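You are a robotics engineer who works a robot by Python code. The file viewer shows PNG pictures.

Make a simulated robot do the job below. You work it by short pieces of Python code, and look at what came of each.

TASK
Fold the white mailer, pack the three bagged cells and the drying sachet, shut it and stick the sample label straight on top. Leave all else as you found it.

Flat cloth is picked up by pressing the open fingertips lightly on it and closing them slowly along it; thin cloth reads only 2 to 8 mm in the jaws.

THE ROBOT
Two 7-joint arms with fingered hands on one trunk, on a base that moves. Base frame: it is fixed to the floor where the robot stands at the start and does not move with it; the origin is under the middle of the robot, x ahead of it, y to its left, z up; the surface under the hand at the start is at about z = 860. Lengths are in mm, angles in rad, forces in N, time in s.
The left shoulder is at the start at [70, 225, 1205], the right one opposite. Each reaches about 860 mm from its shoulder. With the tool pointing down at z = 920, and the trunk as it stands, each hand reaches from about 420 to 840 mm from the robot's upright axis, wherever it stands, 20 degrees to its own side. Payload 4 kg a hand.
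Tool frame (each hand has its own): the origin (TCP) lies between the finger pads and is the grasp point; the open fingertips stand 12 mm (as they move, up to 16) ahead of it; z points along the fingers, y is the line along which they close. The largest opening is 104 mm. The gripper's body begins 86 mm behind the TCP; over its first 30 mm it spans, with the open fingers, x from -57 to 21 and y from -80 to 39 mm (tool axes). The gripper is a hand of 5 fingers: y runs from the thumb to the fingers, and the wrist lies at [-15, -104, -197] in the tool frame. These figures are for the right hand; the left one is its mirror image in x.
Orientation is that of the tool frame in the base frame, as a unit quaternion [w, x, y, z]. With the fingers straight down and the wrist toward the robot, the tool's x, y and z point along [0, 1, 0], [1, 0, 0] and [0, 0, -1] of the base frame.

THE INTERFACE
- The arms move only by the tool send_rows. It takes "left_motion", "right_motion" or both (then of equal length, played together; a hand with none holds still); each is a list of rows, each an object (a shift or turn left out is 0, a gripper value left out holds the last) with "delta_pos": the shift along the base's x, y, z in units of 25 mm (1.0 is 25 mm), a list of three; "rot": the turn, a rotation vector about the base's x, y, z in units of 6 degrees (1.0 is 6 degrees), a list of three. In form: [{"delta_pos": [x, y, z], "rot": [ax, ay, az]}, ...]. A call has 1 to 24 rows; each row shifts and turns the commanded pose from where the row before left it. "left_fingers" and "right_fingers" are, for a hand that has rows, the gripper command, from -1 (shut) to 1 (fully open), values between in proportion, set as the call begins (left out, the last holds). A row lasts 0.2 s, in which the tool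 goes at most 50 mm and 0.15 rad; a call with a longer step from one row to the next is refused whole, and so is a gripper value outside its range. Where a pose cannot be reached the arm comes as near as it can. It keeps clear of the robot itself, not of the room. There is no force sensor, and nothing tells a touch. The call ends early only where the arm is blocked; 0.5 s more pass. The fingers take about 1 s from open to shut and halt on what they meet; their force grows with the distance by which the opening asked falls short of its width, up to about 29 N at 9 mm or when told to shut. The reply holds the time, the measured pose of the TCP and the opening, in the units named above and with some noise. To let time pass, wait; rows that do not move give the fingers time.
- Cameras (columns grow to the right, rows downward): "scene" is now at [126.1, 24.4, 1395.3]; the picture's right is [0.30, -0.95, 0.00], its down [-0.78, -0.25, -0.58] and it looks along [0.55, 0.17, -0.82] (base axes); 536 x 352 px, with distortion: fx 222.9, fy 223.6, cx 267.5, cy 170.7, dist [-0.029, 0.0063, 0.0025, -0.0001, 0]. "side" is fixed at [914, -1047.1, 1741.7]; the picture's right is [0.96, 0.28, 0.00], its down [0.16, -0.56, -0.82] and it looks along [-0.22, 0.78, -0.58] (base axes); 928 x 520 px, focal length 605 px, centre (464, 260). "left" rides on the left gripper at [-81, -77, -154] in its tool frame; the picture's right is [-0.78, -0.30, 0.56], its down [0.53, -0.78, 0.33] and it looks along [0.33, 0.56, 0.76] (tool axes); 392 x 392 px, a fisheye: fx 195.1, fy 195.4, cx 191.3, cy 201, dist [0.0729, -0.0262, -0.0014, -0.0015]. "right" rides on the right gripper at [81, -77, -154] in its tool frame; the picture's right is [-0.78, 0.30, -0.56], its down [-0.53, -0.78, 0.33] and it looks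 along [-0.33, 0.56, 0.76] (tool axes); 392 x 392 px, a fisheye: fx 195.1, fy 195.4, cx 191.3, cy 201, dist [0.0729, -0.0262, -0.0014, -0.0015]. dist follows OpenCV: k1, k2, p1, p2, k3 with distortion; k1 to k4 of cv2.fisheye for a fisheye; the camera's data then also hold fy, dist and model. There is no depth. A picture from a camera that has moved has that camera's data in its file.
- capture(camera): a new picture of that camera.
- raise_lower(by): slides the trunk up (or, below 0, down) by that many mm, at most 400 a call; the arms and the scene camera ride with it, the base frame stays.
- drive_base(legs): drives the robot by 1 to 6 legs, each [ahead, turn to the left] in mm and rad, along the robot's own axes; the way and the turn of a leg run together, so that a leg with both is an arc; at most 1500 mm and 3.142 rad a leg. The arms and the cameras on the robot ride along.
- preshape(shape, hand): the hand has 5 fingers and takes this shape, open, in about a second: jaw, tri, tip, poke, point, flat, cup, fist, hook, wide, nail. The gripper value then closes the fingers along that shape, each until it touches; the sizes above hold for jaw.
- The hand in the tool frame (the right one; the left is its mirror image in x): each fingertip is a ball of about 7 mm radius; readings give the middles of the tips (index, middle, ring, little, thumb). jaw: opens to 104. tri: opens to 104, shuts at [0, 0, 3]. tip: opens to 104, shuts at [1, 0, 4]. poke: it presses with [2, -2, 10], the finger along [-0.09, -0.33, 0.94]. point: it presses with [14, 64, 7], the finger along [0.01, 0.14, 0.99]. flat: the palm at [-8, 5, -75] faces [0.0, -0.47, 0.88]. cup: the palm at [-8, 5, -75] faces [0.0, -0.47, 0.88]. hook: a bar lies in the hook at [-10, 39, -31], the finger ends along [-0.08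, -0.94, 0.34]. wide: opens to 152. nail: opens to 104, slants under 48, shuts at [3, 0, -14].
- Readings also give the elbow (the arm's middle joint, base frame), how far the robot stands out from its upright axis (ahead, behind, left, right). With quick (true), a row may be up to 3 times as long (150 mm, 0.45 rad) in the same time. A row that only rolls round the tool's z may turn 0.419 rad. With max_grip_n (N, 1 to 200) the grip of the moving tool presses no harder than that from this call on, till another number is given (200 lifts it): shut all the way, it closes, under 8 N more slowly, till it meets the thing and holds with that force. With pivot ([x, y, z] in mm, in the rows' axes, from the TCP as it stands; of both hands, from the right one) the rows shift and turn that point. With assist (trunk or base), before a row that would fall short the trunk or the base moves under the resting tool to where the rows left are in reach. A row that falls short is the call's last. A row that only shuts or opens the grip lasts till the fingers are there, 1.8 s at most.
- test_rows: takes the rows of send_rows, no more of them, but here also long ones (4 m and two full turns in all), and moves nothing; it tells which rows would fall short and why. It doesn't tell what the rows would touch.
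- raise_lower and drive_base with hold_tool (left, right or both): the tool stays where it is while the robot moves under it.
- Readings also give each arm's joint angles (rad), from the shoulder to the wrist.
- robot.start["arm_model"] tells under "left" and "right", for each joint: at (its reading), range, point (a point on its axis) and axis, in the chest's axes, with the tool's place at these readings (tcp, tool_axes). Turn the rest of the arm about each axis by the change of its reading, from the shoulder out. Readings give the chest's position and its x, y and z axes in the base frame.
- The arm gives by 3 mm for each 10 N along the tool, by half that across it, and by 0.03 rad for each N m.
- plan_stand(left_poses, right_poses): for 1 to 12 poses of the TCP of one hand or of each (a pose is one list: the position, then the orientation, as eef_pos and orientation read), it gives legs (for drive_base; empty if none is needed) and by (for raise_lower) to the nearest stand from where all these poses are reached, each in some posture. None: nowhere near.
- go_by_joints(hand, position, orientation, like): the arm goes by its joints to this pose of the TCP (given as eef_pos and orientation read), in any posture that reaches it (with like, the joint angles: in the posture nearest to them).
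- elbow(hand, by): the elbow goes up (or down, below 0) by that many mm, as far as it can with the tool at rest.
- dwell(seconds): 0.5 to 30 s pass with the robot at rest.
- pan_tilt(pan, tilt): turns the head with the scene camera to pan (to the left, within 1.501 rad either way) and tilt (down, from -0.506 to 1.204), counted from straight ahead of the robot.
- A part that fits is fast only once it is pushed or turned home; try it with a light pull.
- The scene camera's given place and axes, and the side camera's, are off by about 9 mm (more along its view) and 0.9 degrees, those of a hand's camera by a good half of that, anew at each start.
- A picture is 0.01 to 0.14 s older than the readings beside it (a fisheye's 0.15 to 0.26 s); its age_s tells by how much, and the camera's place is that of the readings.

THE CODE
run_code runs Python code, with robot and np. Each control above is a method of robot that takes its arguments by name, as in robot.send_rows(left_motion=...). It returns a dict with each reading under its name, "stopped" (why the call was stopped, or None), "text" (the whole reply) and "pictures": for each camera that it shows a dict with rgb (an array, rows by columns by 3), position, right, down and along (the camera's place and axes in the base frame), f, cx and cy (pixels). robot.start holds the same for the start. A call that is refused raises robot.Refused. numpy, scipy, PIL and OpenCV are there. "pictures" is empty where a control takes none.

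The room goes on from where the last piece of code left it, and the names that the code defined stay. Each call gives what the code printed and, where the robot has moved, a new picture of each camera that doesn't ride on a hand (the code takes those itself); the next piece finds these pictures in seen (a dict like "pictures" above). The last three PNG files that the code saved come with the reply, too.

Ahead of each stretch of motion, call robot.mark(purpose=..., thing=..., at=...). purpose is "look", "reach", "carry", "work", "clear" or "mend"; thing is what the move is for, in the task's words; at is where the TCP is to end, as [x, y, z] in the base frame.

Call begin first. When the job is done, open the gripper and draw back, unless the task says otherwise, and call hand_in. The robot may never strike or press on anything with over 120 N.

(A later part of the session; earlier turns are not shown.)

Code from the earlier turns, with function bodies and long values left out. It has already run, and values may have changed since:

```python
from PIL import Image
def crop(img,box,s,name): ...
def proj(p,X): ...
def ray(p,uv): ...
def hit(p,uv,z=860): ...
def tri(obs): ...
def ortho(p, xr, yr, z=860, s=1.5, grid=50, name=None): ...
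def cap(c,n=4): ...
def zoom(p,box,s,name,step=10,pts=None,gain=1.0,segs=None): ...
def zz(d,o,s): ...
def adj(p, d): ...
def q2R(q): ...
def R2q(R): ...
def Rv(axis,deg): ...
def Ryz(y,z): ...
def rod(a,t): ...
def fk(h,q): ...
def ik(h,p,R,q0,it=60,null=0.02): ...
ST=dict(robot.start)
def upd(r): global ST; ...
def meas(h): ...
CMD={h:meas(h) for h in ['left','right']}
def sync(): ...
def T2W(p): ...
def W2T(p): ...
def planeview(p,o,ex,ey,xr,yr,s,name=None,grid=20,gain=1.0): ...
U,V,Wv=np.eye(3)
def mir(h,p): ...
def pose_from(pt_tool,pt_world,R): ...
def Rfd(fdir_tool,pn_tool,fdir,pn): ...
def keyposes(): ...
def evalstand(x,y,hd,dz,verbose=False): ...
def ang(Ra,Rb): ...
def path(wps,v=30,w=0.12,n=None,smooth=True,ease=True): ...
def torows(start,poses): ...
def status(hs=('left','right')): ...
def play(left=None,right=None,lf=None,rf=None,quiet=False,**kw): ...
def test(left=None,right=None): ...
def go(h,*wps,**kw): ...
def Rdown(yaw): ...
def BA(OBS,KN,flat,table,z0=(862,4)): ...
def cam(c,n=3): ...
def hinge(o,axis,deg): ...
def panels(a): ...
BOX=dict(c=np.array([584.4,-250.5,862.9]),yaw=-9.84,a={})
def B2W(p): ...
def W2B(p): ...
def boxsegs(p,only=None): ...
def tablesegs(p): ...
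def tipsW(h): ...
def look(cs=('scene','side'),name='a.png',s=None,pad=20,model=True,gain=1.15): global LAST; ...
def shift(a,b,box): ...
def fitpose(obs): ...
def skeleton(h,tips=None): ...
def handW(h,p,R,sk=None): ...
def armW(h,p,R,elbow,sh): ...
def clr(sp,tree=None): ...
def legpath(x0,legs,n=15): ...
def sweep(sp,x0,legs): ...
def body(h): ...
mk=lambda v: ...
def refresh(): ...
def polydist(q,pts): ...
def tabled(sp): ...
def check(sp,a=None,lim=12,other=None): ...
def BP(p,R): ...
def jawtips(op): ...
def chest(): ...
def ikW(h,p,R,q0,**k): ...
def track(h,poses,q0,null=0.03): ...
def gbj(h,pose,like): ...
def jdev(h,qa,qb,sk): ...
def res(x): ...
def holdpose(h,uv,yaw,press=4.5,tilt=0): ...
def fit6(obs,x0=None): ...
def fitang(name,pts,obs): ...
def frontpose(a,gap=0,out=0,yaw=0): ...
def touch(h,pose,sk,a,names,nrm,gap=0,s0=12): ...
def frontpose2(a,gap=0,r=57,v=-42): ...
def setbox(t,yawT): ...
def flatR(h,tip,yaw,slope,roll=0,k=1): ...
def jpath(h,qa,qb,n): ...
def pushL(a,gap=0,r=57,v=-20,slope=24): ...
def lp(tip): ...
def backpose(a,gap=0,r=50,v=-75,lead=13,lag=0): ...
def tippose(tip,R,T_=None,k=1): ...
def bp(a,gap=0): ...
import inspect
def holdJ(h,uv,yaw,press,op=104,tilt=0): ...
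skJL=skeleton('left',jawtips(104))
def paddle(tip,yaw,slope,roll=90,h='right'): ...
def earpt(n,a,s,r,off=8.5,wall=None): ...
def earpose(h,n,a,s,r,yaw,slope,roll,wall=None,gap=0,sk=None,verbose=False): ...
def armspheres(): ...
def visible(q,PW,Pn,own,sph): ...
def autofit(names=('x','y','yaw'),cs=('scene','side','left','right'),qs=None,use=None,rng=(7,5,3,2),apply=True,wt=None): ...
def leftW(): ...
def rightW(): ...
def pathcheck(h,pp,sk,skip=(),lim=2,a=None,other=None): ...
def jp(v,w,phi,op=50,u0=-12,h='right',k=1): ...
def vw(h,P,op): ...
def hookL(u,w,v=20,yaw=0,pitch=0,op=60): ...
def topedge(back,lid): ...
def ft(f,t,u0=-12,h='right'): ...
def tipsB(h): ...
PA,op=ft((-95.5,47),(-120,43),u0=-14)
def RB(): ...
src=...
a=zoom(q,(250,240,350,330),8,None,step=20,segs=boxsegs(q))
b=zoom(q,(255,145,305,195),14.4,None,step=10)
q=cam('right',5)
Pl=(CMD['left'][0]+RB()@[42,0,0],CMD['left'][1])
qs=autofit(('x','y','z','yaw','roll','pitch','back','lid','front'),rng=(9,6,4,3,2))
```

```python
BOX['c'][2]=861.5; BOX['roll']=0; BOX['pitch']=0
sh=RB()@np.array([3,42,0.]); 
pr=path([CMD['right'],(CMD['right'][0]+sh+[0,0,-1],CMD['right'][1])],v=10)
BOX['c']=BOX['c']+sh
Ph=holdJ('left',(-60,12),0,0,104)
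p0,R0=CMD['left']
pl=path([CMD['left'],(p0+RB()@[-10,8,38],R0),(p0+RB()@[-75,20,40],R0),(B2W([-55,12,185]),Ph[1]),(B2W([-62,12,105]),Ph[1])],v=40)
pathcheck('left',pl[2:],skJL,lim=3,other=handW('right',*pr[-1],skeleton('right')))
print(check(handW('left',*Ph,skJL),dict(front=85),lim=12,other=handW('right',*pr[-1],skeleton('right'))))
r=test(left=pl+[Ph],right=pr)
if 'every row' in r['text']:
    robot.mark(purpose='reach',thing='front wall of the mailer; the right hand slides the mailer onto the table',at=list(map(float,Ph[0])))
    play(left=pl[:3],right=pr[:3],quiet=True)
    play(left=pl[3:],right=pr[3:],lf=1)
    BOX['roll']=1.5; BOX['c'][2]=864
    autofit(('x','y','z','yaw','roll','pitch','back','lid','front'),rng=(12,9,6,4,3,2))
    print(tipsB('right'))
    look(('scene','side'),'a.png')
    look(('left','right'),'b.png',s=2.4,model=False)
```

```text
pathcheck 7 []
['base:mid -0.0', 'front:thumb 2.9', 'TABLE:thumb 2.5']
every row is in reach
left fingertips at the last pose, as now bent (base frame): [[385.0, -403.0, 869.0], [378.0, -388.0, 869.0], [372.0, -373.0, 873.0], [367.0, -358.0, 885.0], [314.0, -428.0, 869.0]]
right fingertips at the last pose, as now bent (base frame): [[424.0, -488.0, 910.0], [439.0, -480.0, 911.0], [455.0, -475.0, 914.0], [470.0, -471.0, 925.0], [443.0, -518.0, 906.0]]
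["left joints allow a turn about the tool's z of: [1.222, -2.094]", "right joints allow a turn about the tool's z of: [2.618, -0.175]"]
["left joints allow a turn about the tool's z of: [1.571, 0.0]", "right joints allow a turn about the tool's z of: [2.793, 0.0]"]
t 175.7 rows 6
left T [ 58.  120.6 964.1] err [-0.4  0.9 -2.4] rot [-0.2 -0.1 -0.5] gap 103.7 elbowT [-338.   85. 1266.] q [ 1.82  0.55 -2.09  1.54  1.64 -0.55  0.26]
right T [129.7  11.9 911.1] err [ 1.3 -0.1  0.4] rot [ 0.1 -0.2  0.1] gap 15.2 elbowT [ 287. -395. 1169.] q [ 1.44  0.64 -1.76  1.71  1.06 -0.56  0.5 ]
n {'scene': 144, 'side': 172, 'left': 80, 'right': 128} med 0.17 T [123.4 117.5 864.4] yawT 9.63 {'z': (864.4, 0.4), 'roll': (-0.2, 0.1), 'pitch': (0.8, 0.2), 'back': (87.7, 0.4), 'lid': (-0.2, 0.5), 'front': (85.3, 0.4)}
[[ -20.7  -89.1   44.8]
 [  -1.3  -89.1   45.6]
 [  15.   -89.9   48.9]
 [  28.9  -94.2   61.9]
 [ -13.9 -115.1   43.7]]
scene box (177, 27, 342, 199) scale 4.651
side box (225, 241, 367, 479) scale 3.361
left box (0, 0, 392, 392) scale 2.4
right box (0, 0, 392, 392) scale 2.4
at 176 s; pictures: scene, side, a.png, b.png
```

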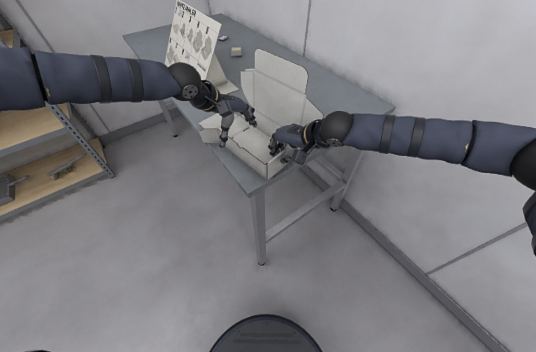

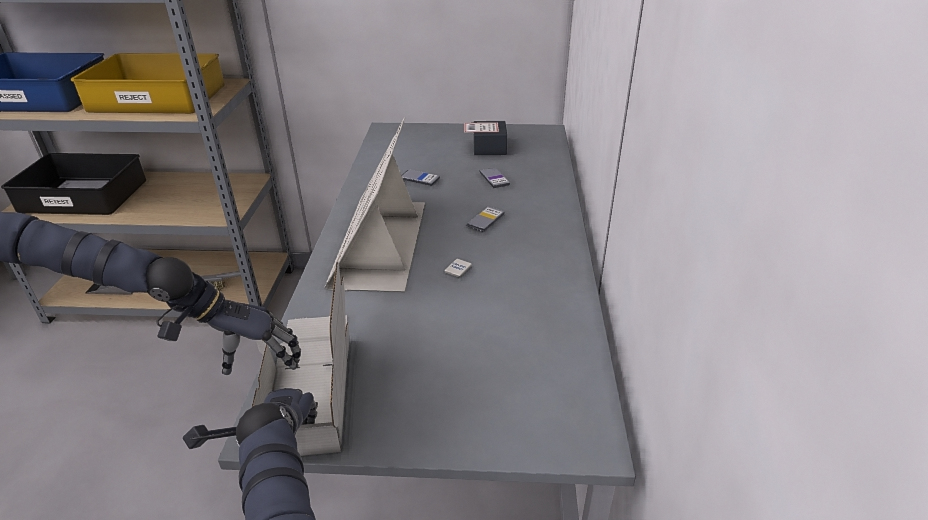

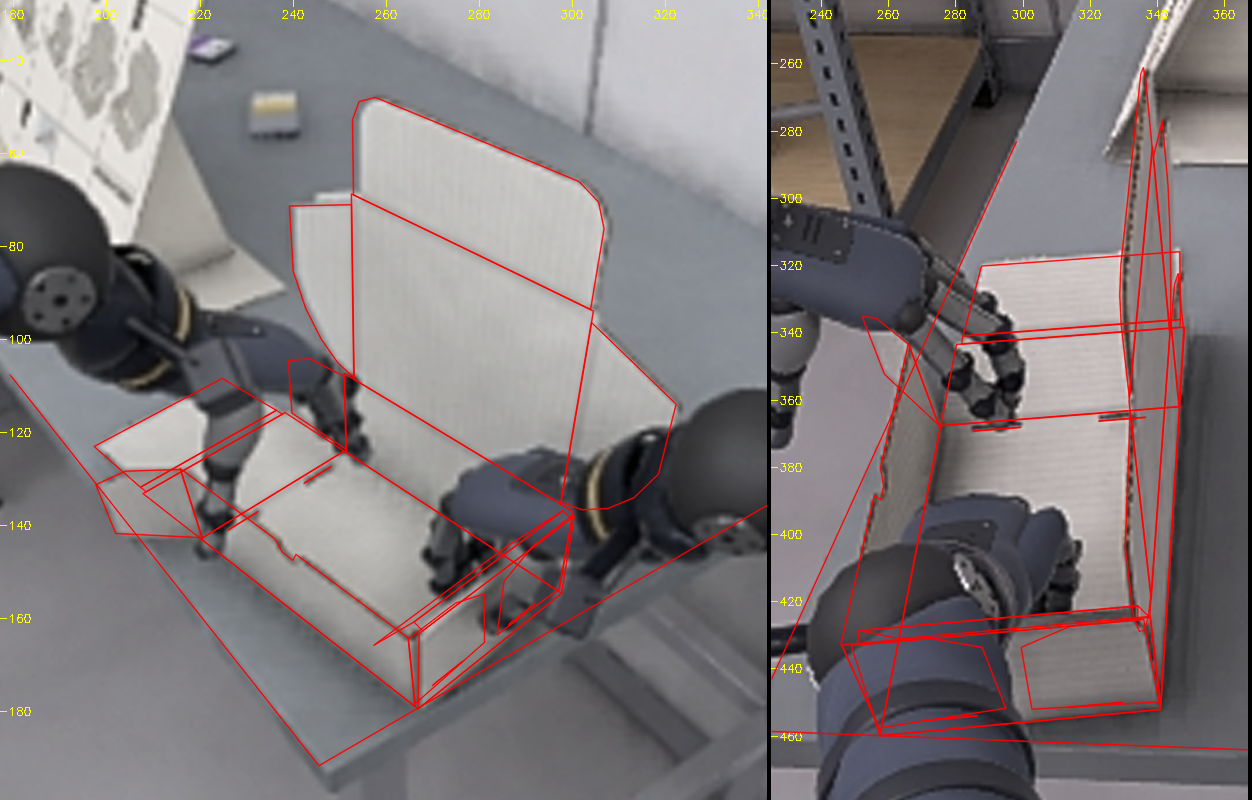

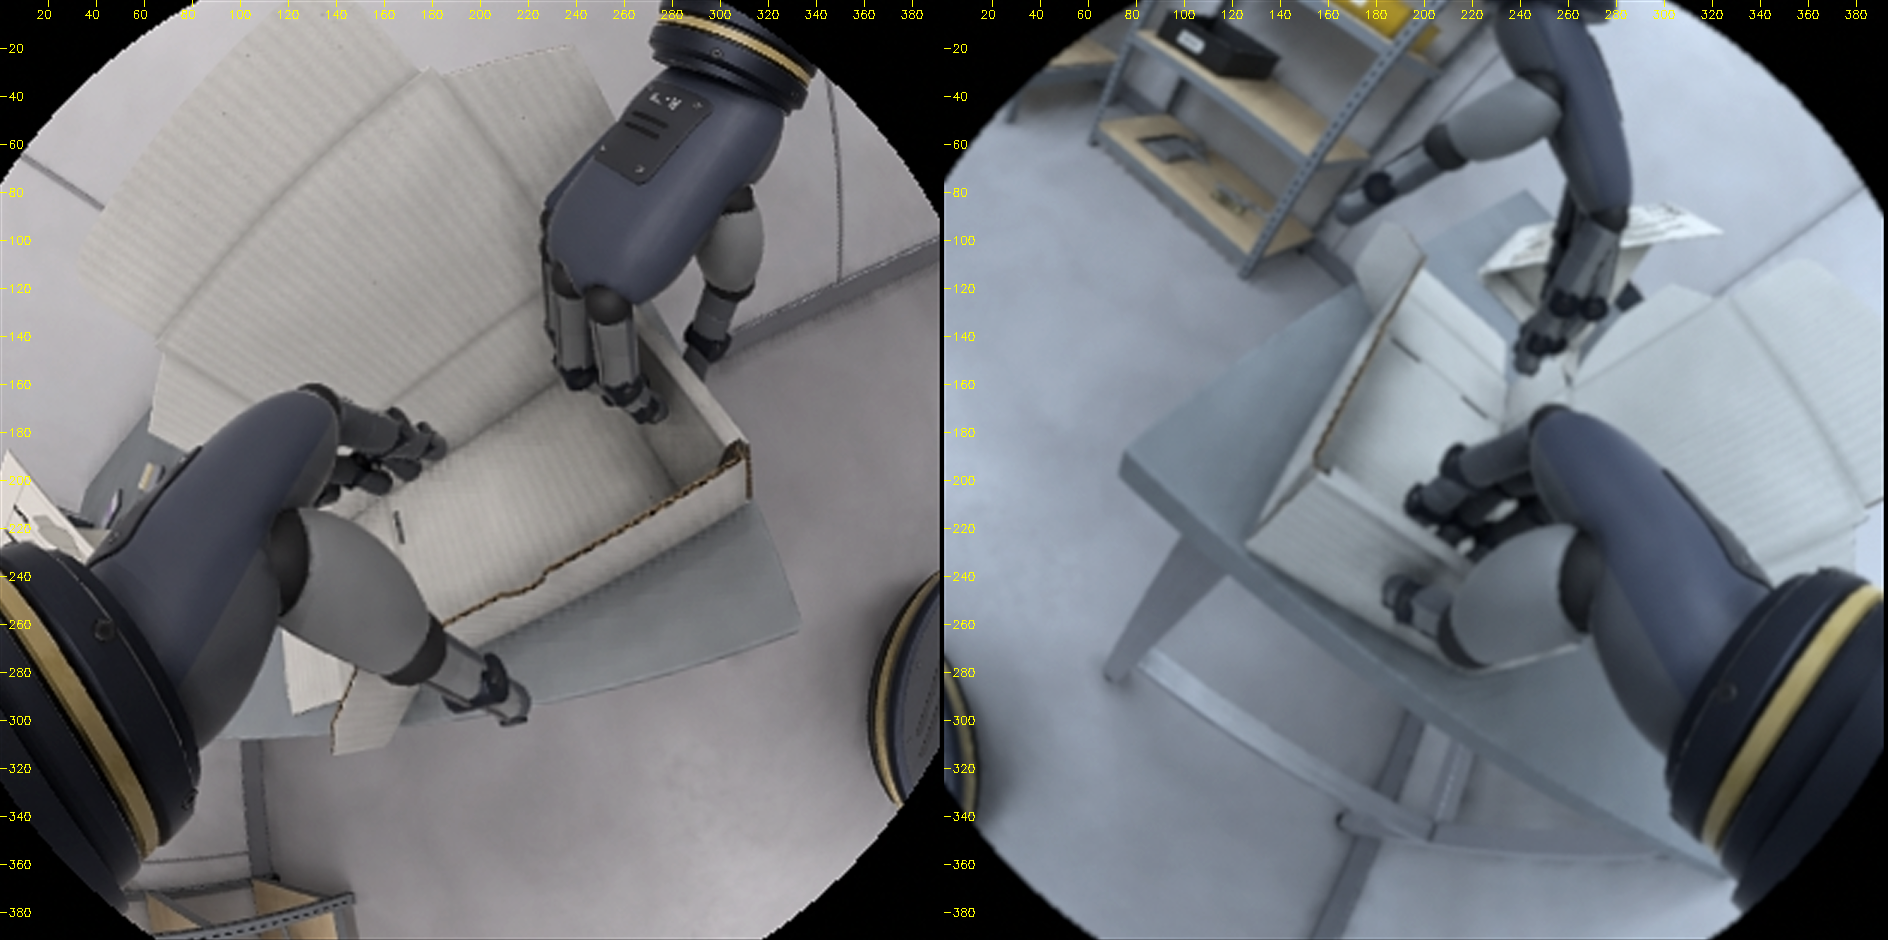

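```python
BOX['c'][2]=861.5; BOX['roll']=0; BOX['pitch']=0; BOX['a'].update(oR=90,sR=90,iR=90)
qs=autofit(('x','y','yaw','back','lid','front'),rng=(6,4,3,2))
q=cam('left',8); a=zoom(q,(225,130,330,235),8,None,step=20,gain=1.3); b=zoom(q,(225,130,330,235),8,None,step=20,segs=boxsegs(q),gain=1.3); Image.fromarray(np.hstack([a,b])).save('b.png')
print(ST['right_fingertips'],tipsB('right'))
```

```text
n {'scene': 139, 'side': 168, 'left': 75, 'right': 130} med 0.19 T [123.3 119.7 861.5] yawT 9.55 {'back': (87.1, 0.4), 'lid': (-0.3, 0.5), 'front': (86.4, 0.3)}
[[8.1, 16.1, 3.9], [-11.3, 15.6, 3.4], [-27.6, 14.8, 0.2], [-41.6, 12.2, -13.2], [2.1, -10.0, 0.8]] [[ -20.2  -91.2   48.3]
 [  -0.8  -91.1   48.8]
 [  15.5  -91.9   51.9]
 [  29.6  -96.2   64.8]
 [ -13.3 -117.2   47.2]]
at 176 s; pictures: b.png
```

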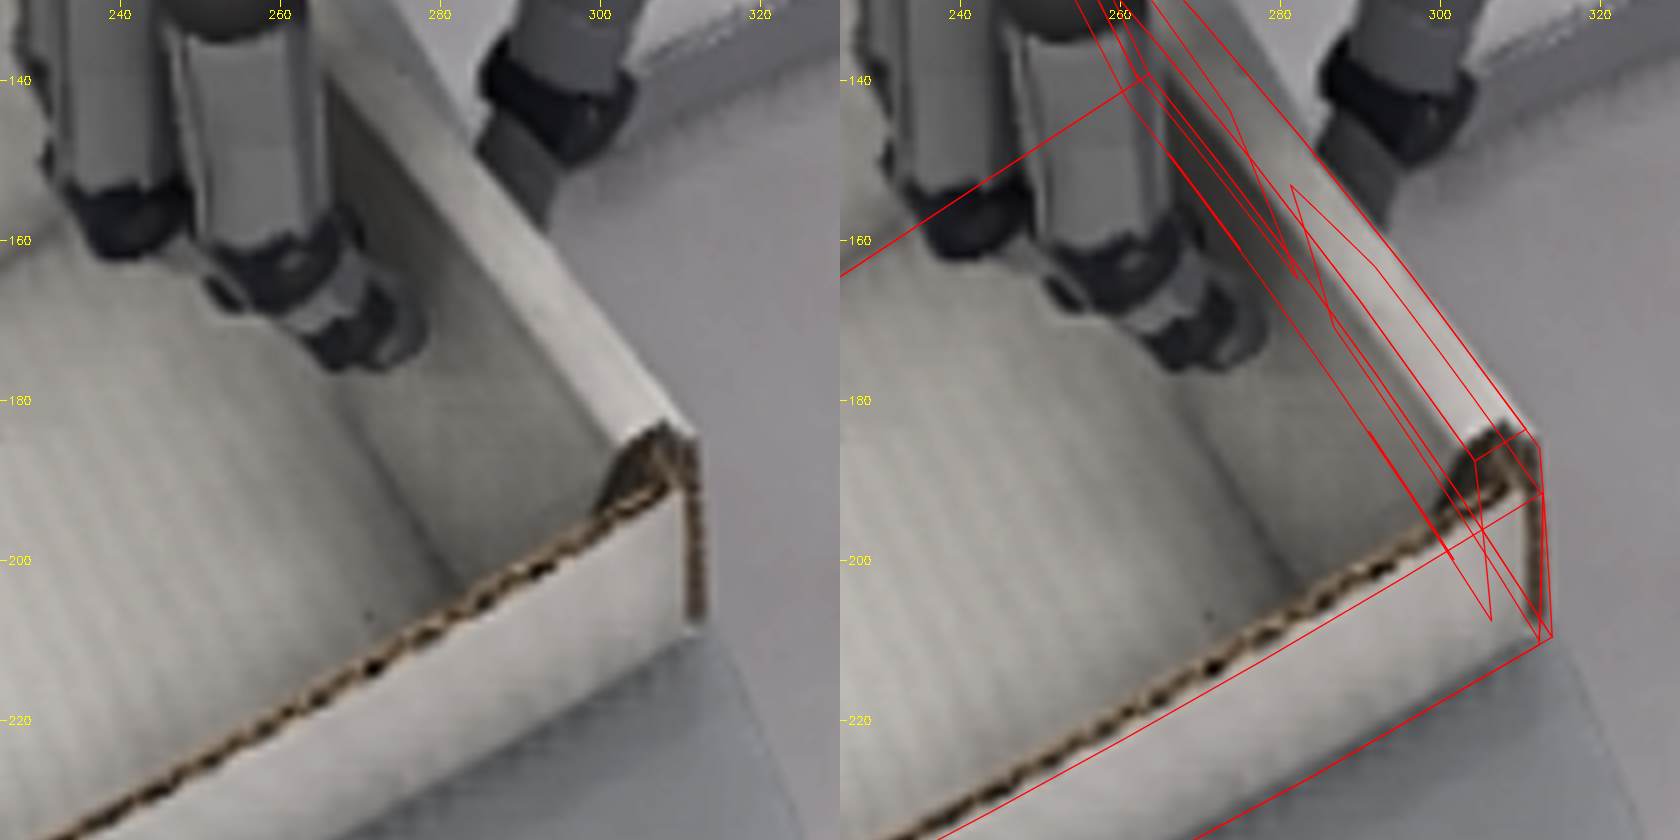

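```python
for uv in ((268,180),(283,203)):
    print(W2B(hit(q,uv,865)).round(1),W2B(hit(q,uv,869)).round(1))
PA,op=ft((-90.5,25),(-121,21),u0=-12); print(op,vw('right',PA,op),check(handW('right',*PA,skeleton('right',jawtips(10))),dict(oR=90,sR=90,iR=90),lim=8))
print(W2B(PA[0]).round(1),W2B(CMD['right'][0]).round(1),W2B(meas('right')[0]).round(1))
robot.mark(purpose='work',thing='right inner wall of the mailer, tabs into their slots',at=list(map(float,PA[0])))
P1=(CMD['right'][0]+RB()@[0,1,-3],CMD['right'][1])
play(right=[P1]+path([P1,PA],n=3),rf=2*26/104-1,max_grip_n=200)
print(tipsB('right'))
PB_=(PA[0]+RB()@[0,-1.5,0],PA[1])
play(right=[PB_]*4,rf=-1)
print(tipsB('right'))
q=cam('left',8); a=zoom(q,(225,130,330,235),8,None,step=20,gain=1.3); b=zoom(q,(225,130,330,235),8,None,step=20,segs=boxsegs(q),gain=1.3); Image.fromarray(np.hstack([a,b])).save('b.png')
```

```text
[ -0.4 -79.6   3.5] [ -2.7 -79.4   7.5]
[-42.6 -80.5   3.5] [-44.2 -80.3   7.5]
15.761176830544048 [[-1.0, -91.0, 25.0], [-12.0, -121.0, 22.0]] ['eFR:thumb 0.8', 'eBR:lit 6.9', 'oR:thumb -1.7', 'sR:idx 7.9', 'iR:idx 1.5']
[ -12.  -106.    28.8] [ -12.9 -107.1   49.2] [ -11.6 -107.4   49.6]
["right joints allow a turn about the tool's z of: [2.967, -0.175]"]
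t 177.0 rows 4
right T [128.5  16.5 890.1] err [-0.5  3.3 -0.2] rot [0.4 0.2 0.1] gap 27.7 elbowT [ 281. -387. 1158.] q [ 1.4   0.61 -1.76  1.67  1.02 -0.58  0.54]
[[ -20.4  -80.2   28.2]
 [  -0.7  -80.4   27.9]
 [  15.3  -81.3   31.1]
 [  29.5  -86.3   43.1]
 [ -12.9 -118.7   23.9]]
["right joints allow a turn about the tool's z of: [2.967, -0.175]"]
t 179.0 rows 4
right T [129.3  12.5 889.4] err [ 0.   0.7 -0.9] rot [0.4 0.2 0.1] gap 11.6 elbowT [ 283. -388. 1158.] q [ 1.4   0.61 -1.76  1.68  1.01 -0.58  0.54]
[[ -16.   -92.1   24.9]
 [  -1.5  -94.3   27.8]
 [  15.1  -95.6   30.7]
 [  29.9  -95.9   40.7]
 [ -14.4 -111.5   27.9]]
at 179 s; pictures: scene, side, b.png
```

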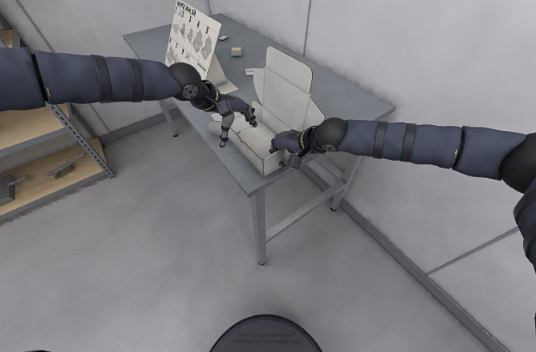

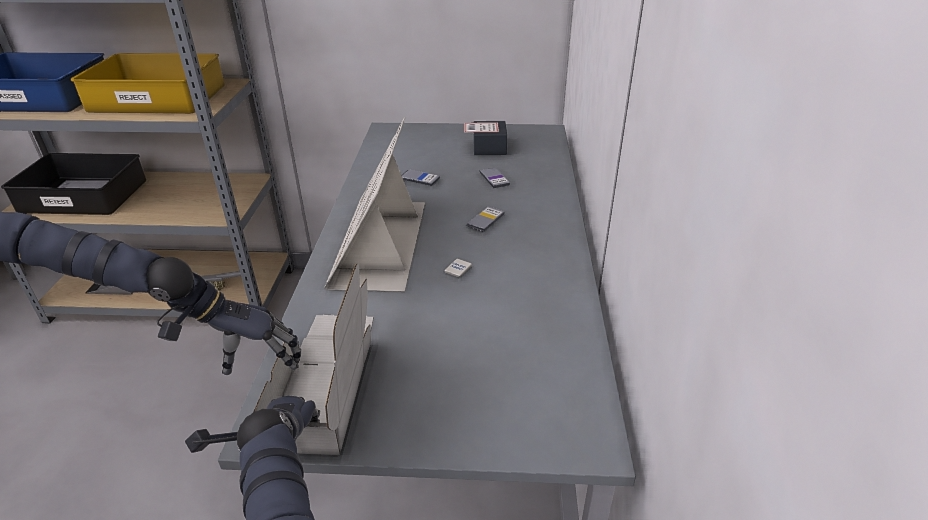

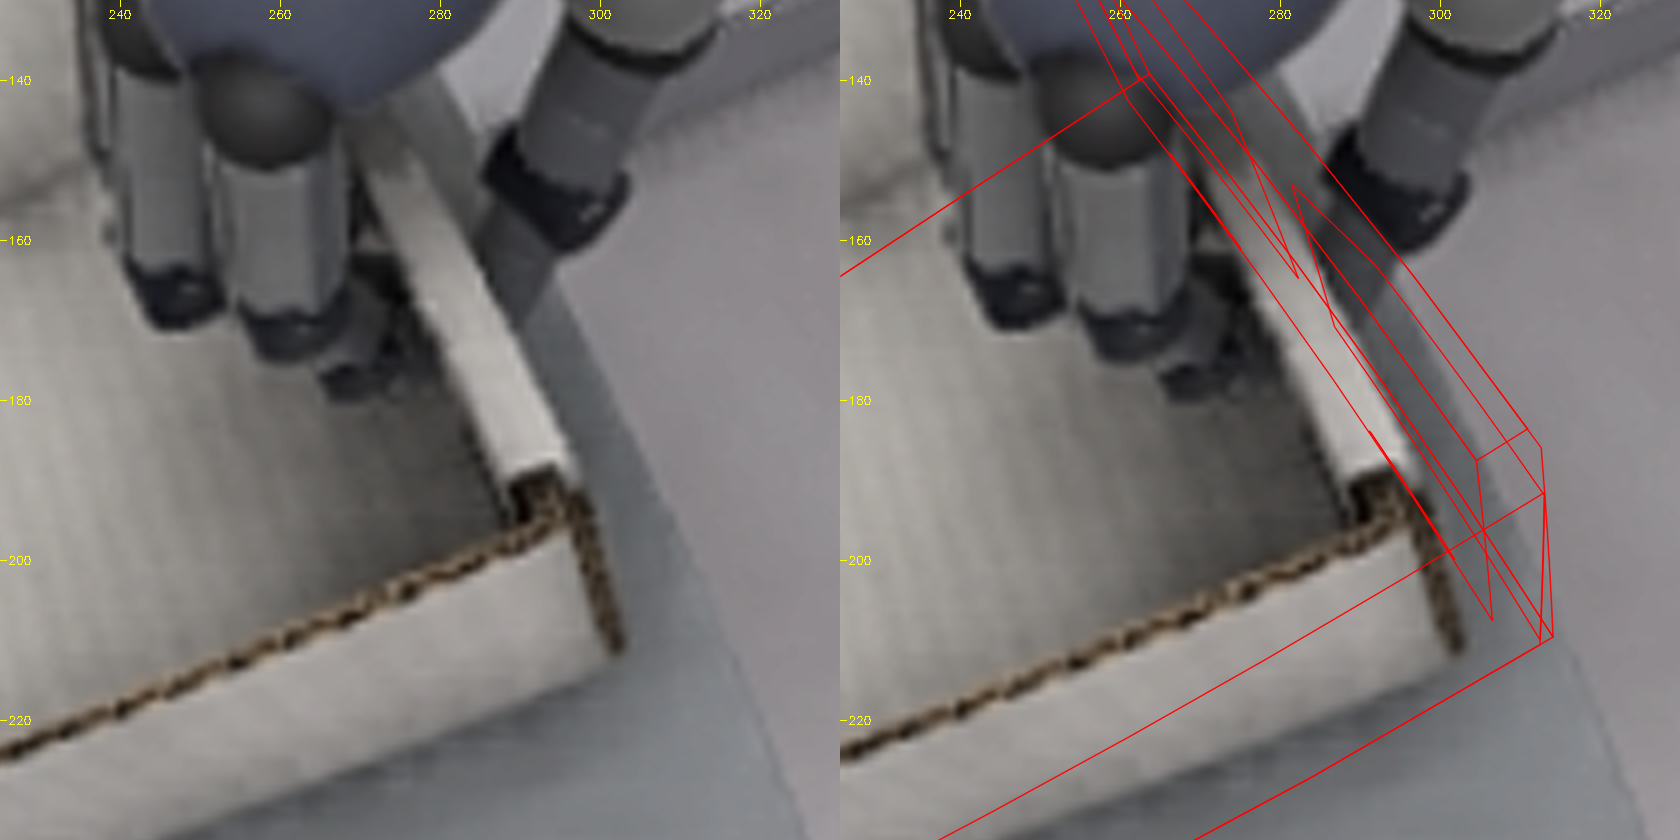

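```python
def turnbox(piv,deg):
    P=B2W([piv[0],piv[1],0]); BOX['c']=P+Rv(Wv,deg)@(BOX['c']-P); BOX['yaw']+=deg
turnbox((-12,-106),-12); BOX['c']+=RB()@[0,4,0]
qs=autofit(('x','y','yaw'),rng=(14,10,6,4))
qs=autofit(('x','y','z','yaw','roll','pitch','back','lid','front'),qs=qs,rng=(8,6,4,3,2))
print(tipsB('right'))
look(('scene','side'),'a.png')
look(('left','right'),'b.png',s=2.4)
```

```text
n {'scene': 140, 'side': 171, 'left': 54, 'right': 116} med 0.5 T [143.1 124.4 861.5] yawT 0.64 {}
n {'scene': 136, 'side': 171, 'left': 52, 'right': 121} med 0.17 T [141.2 121.6 865.4] yawT 0.31 {'z': (865.4, 0.4), 'roll': (-0.8, 0.1), 'pitch': (0.8, 0.2), 'back': (87.2, 0.4), 'lid': (-0.6, 0.5), 'front': (84.7, 0.4)}
[[ -19.2  -95.6   19.4]
 [  -4.6  -95.4   22.5]
 [  12.   -94.1   25.7]
 [  26.4  -92.1   36. ]
 [ -14.6 -114.5   22.2]]
scene box (185, 25, 343, 196) scale 4.678
side box (227, 243, 393, 475) scale 3.448
left box (0, 0, 392, 392) scale 2.4
right box (0, 0, 392, 392) scale 2.4
at 179 s; pictures: a.png, b.png
```

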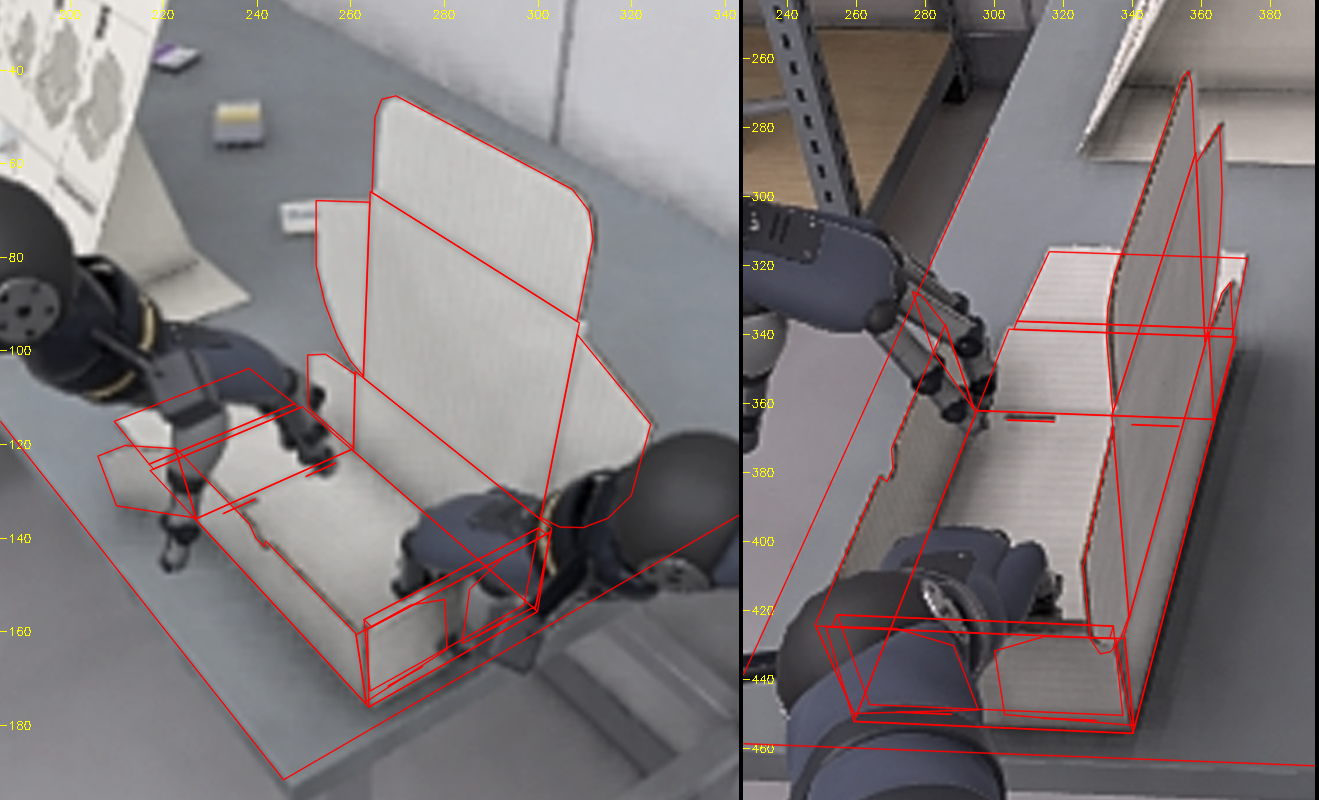

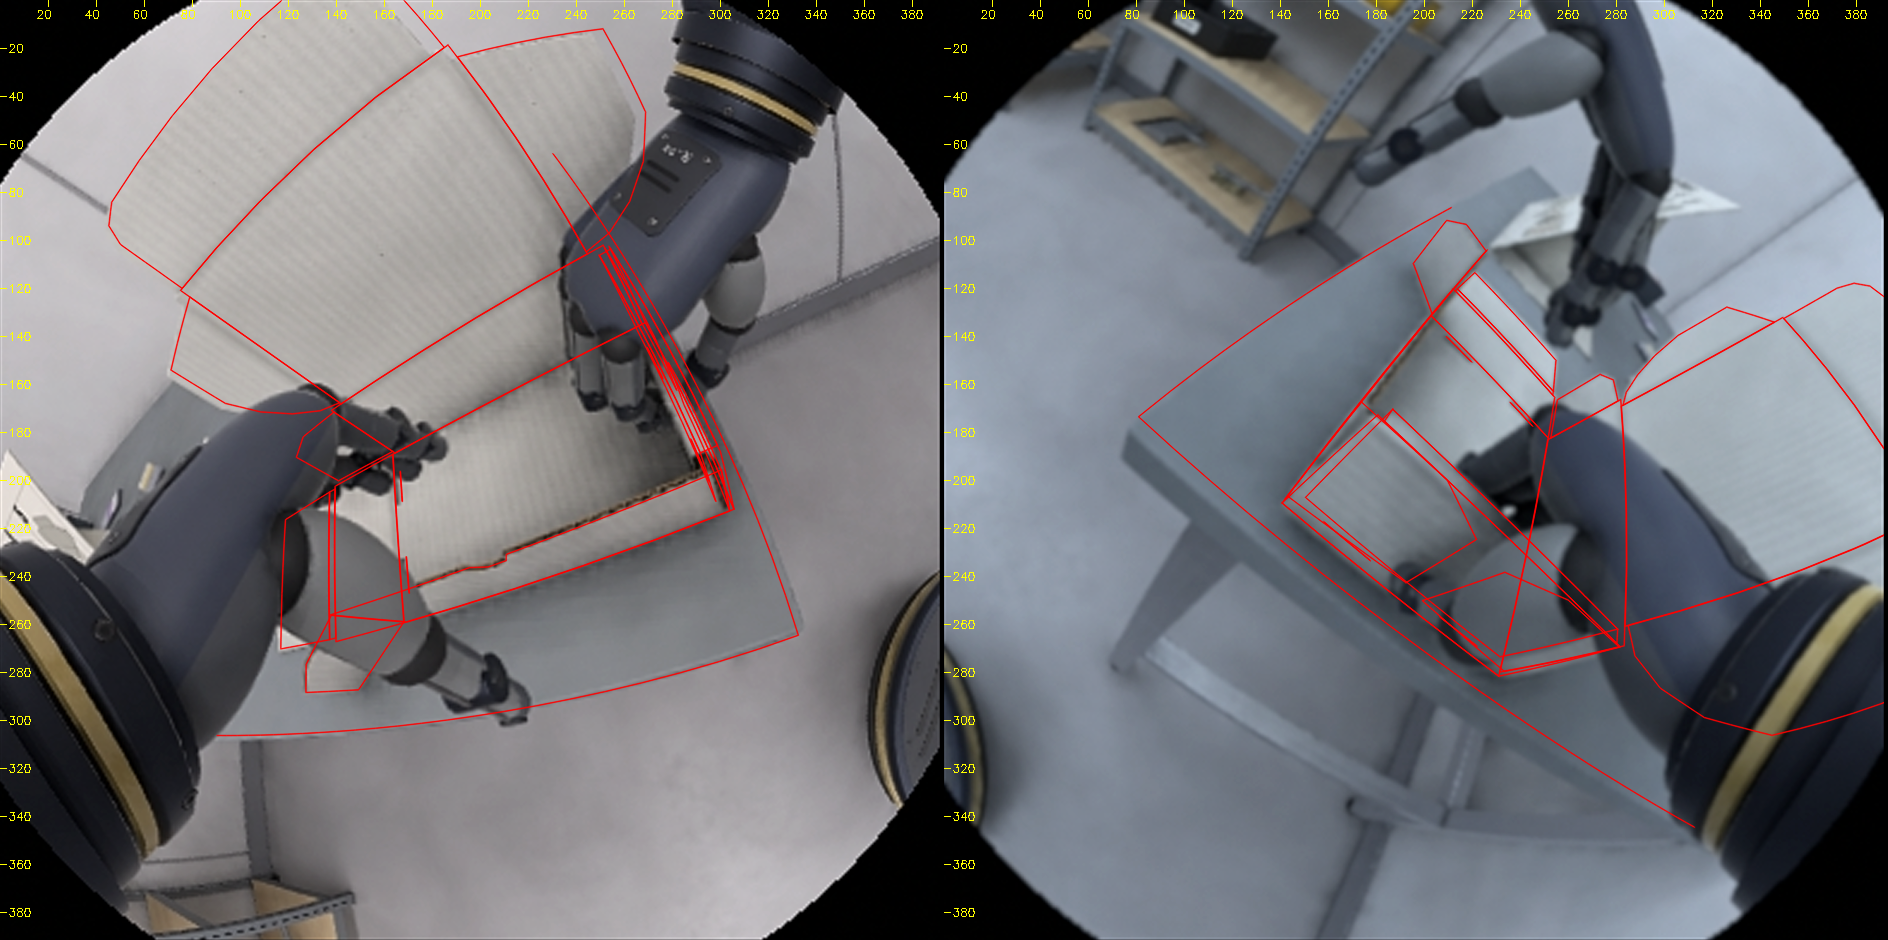

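```python
Pd=(CMD['right'][0]+[0,0,-10],CMD['right'][1])
robot.mark(purpose='work',thing='right inner wall of the mailer, pressed down till the tabs click',at=list(map(float,Pd[0])))
play(right=path([CMD['right'],Pd],v=5)+[Pd])
print(ST['text'][-700:]); print(tipsB('right'))
autofit(('x','y','z','yaw','roll','pitch','back','lid','front'),rng=(6,4,3,2))
q=cam('left',8); a=zoom(q,(225,130,330,235),8,None,step=20,gain=1.3); q=cam('right',5); b=zoom(q,(130,140,235,245),8,None,step=20,gain=1.2); Image.fromarray(np.hstack([a,b])).save('b.png')
```

```text
["right joints allow a turn about the tool's z of: [2.793, -0.175]"]
t 180.0 rows 3
right T [126.3  12.5 888. ] err [-3.   0.8  7.7] rot [0.7 0.  0.4] gap 9.7 elbowT [ 279. -388. 1152.] q [ 1.39  0.61 -1.76  1.68  1.   -0.57  0.54]
pos: [436.0, -504.1, 888.0]
right_orientation: [-0.013, -0.195, 0.978, 0.07]
right_finger_gap: 9.7
right_shape: jaw
right_fingertips: [[5.2, 12.1, 3.9], [-10.8, 11.8, 2.5], [-26.9, 13.0, -1.3], [-41.8, 12.0, -12.0], [1.2, -6.0, 0.5]]
right_joint angles: [1.391, 0.611, -1.758, 1.677, 0.998, -0.572, 0.541]
right_elbow: [672.4, -861.9, 1152.2]
right joints allow a turn about the tool's z of: [2.793, -0.175]
trunk travel left (down, up): [-702.0, 238.0]
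robot x, y, heading: [170.8, -1015.4, 1.146]
stands out: [701.0, 270.0, 463.0, 469.0]
chest position: [170.0, -1016.1, 1207.1]
chest axes: [[0.4088, 0.9126, 0.0012], [-0.9126, 0.4088, -0.0003], [-0.0007, -0.001, 1.0]]
head pan, tilt: [0.0, 0.899]
[[ -23.1  -97.8   18.8]
 [  -7.2  -95.6   20.5]
 [   8.5  -92.3   24.7]
 [  23.4  -92.4   35.4]
 [ -16.  -115.3   19.5]]
n {'scene': 141, 'side': 136, 'left': 51, 'right': 86} med 0.27 T [130.7 126.3 863. ] yawT 4.61 {'z': (863.0, 0.4), 'roll': (-0.4, 0.1), 'pitch': (0.2, 0.3), 'back': (85.9, 0.6), 'lid': (0.2, 0.7), 'front': (82.3, 0.5)}
at 180 s; pictures: scene, side, b.png
```

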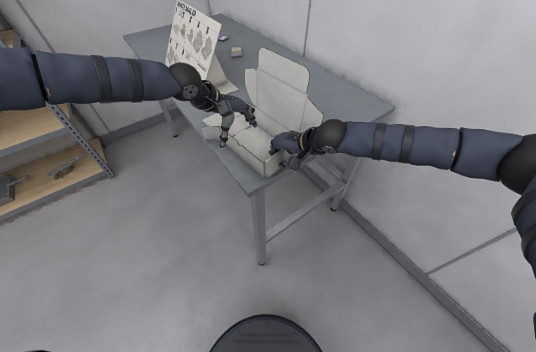

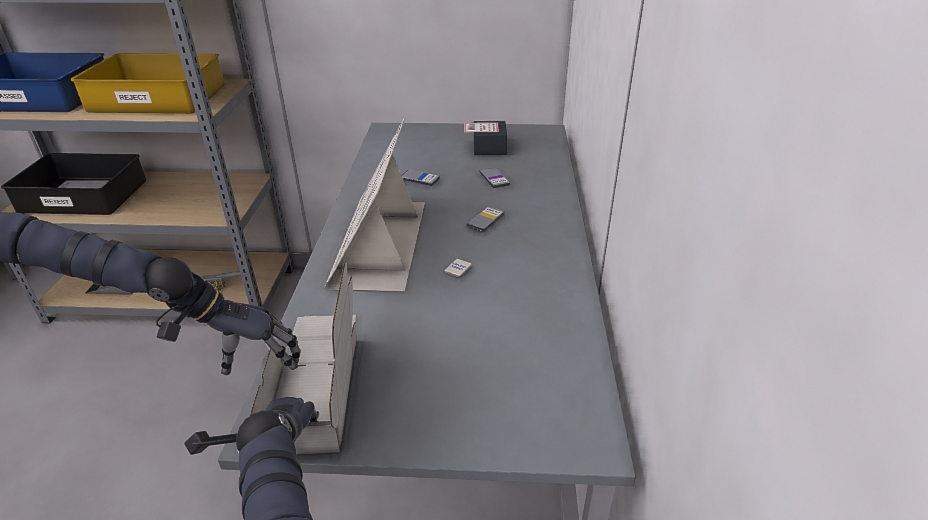

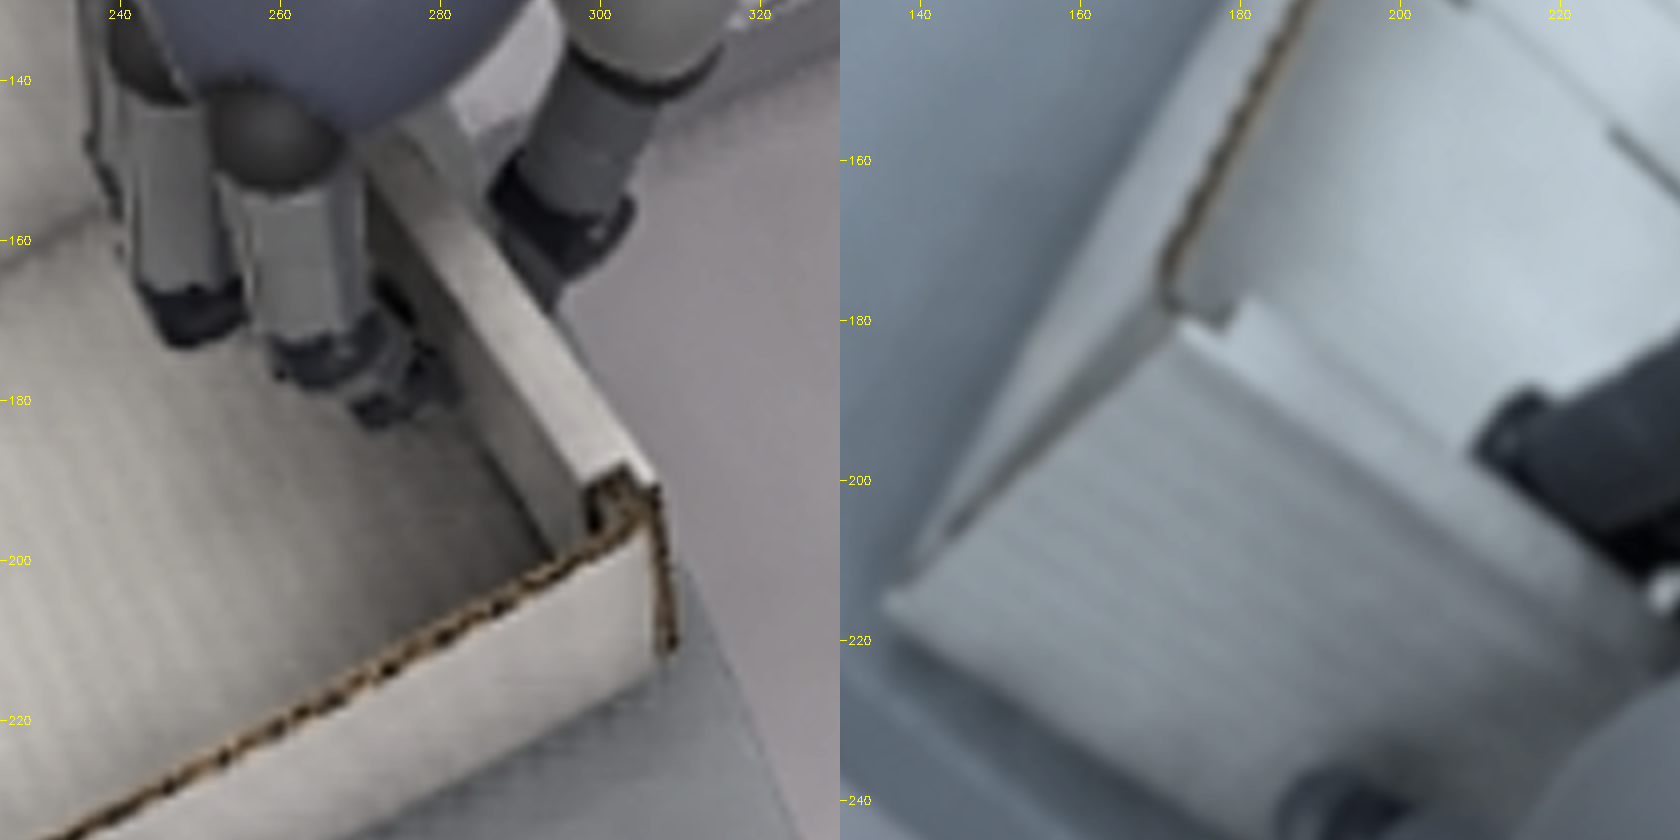

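```python
BOX['c'][2]=861.5; BOX['roll']=0; BOX['pitch']=0
qs=autofit(('x','y','yaw','back','lid','front'),rng=(6,4,3,2))
q=qs['left']
for uv in ((285,186),(294,199)): print(W2B(hit(q,uv,863)).round(1))
Pu=(CMD['right'][0]+[0,0,8]+RB()@[-2,0,0],CMD['right'][1])
robot.mark(purpose='work',thing='right inner wall of the mailer, check that it holds',at=list(map(float,Pu[0])))
play(right=[Pu]*3,rf=2*34/104-1)
print(tipsB('right'))
qs=autofit(('x','y','yaw','back','lid','front'),rng=(9,6,4,3,2))
q=cam('left',8); a=zoom(q,(225,130,330,235),8,None,step=20,gain=1.3); b=zoom(q,(225,130,330,235),8,None,step=20,segs=boxsegs(q),gain=1.3); Image.fromarray(np.hstack([a,b])).save('b.png')
```

```text
n {'scene': 140, 'side': 172, 'left': 58, 'right': 107} med 0.2 T [127.2 125.2 861.5] yawT 6.16 {'back': (86.0, 0.4), 'lid': (-1.1, 0.6), 'front': (84.3, 0.3)}
[ -22.5 -101.3    1.5]
[ -45.5 -103.3    1.5]
["right joints allow a turn about the tool's z of: [2.967, -0.175]"]
t 181.1 rows 3
right T [127.3  11.9 888.9] err [0.  0.4 0.6] rot [ 0.1  0.1 -0. ] gap 33.2 elbowT [ 281. -389. 1160.] q [ 1.41  0.61 -1.78  1.69  0.99 -0.57  0.57]
[[ -18.3  -87.2   26.8]
 [  -2.6  -87.1   27.9]
 [  13.6  -87.9   30.5]
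 [  27.8  -86.4   42.9]
 [ -10.6 -133.9   22.3]]
n {'scene': 136, 'side': 168, 'left': 74, 'right': 116} med 0.24 T [127.7 124.8 861.5] yawT 5.81 {'back': (85.8, 0.4), 'lid': (-0.9, 0.5), 'front': (87.0, 0.3)}
at 181 s; pictures: scene, side, b.png
```

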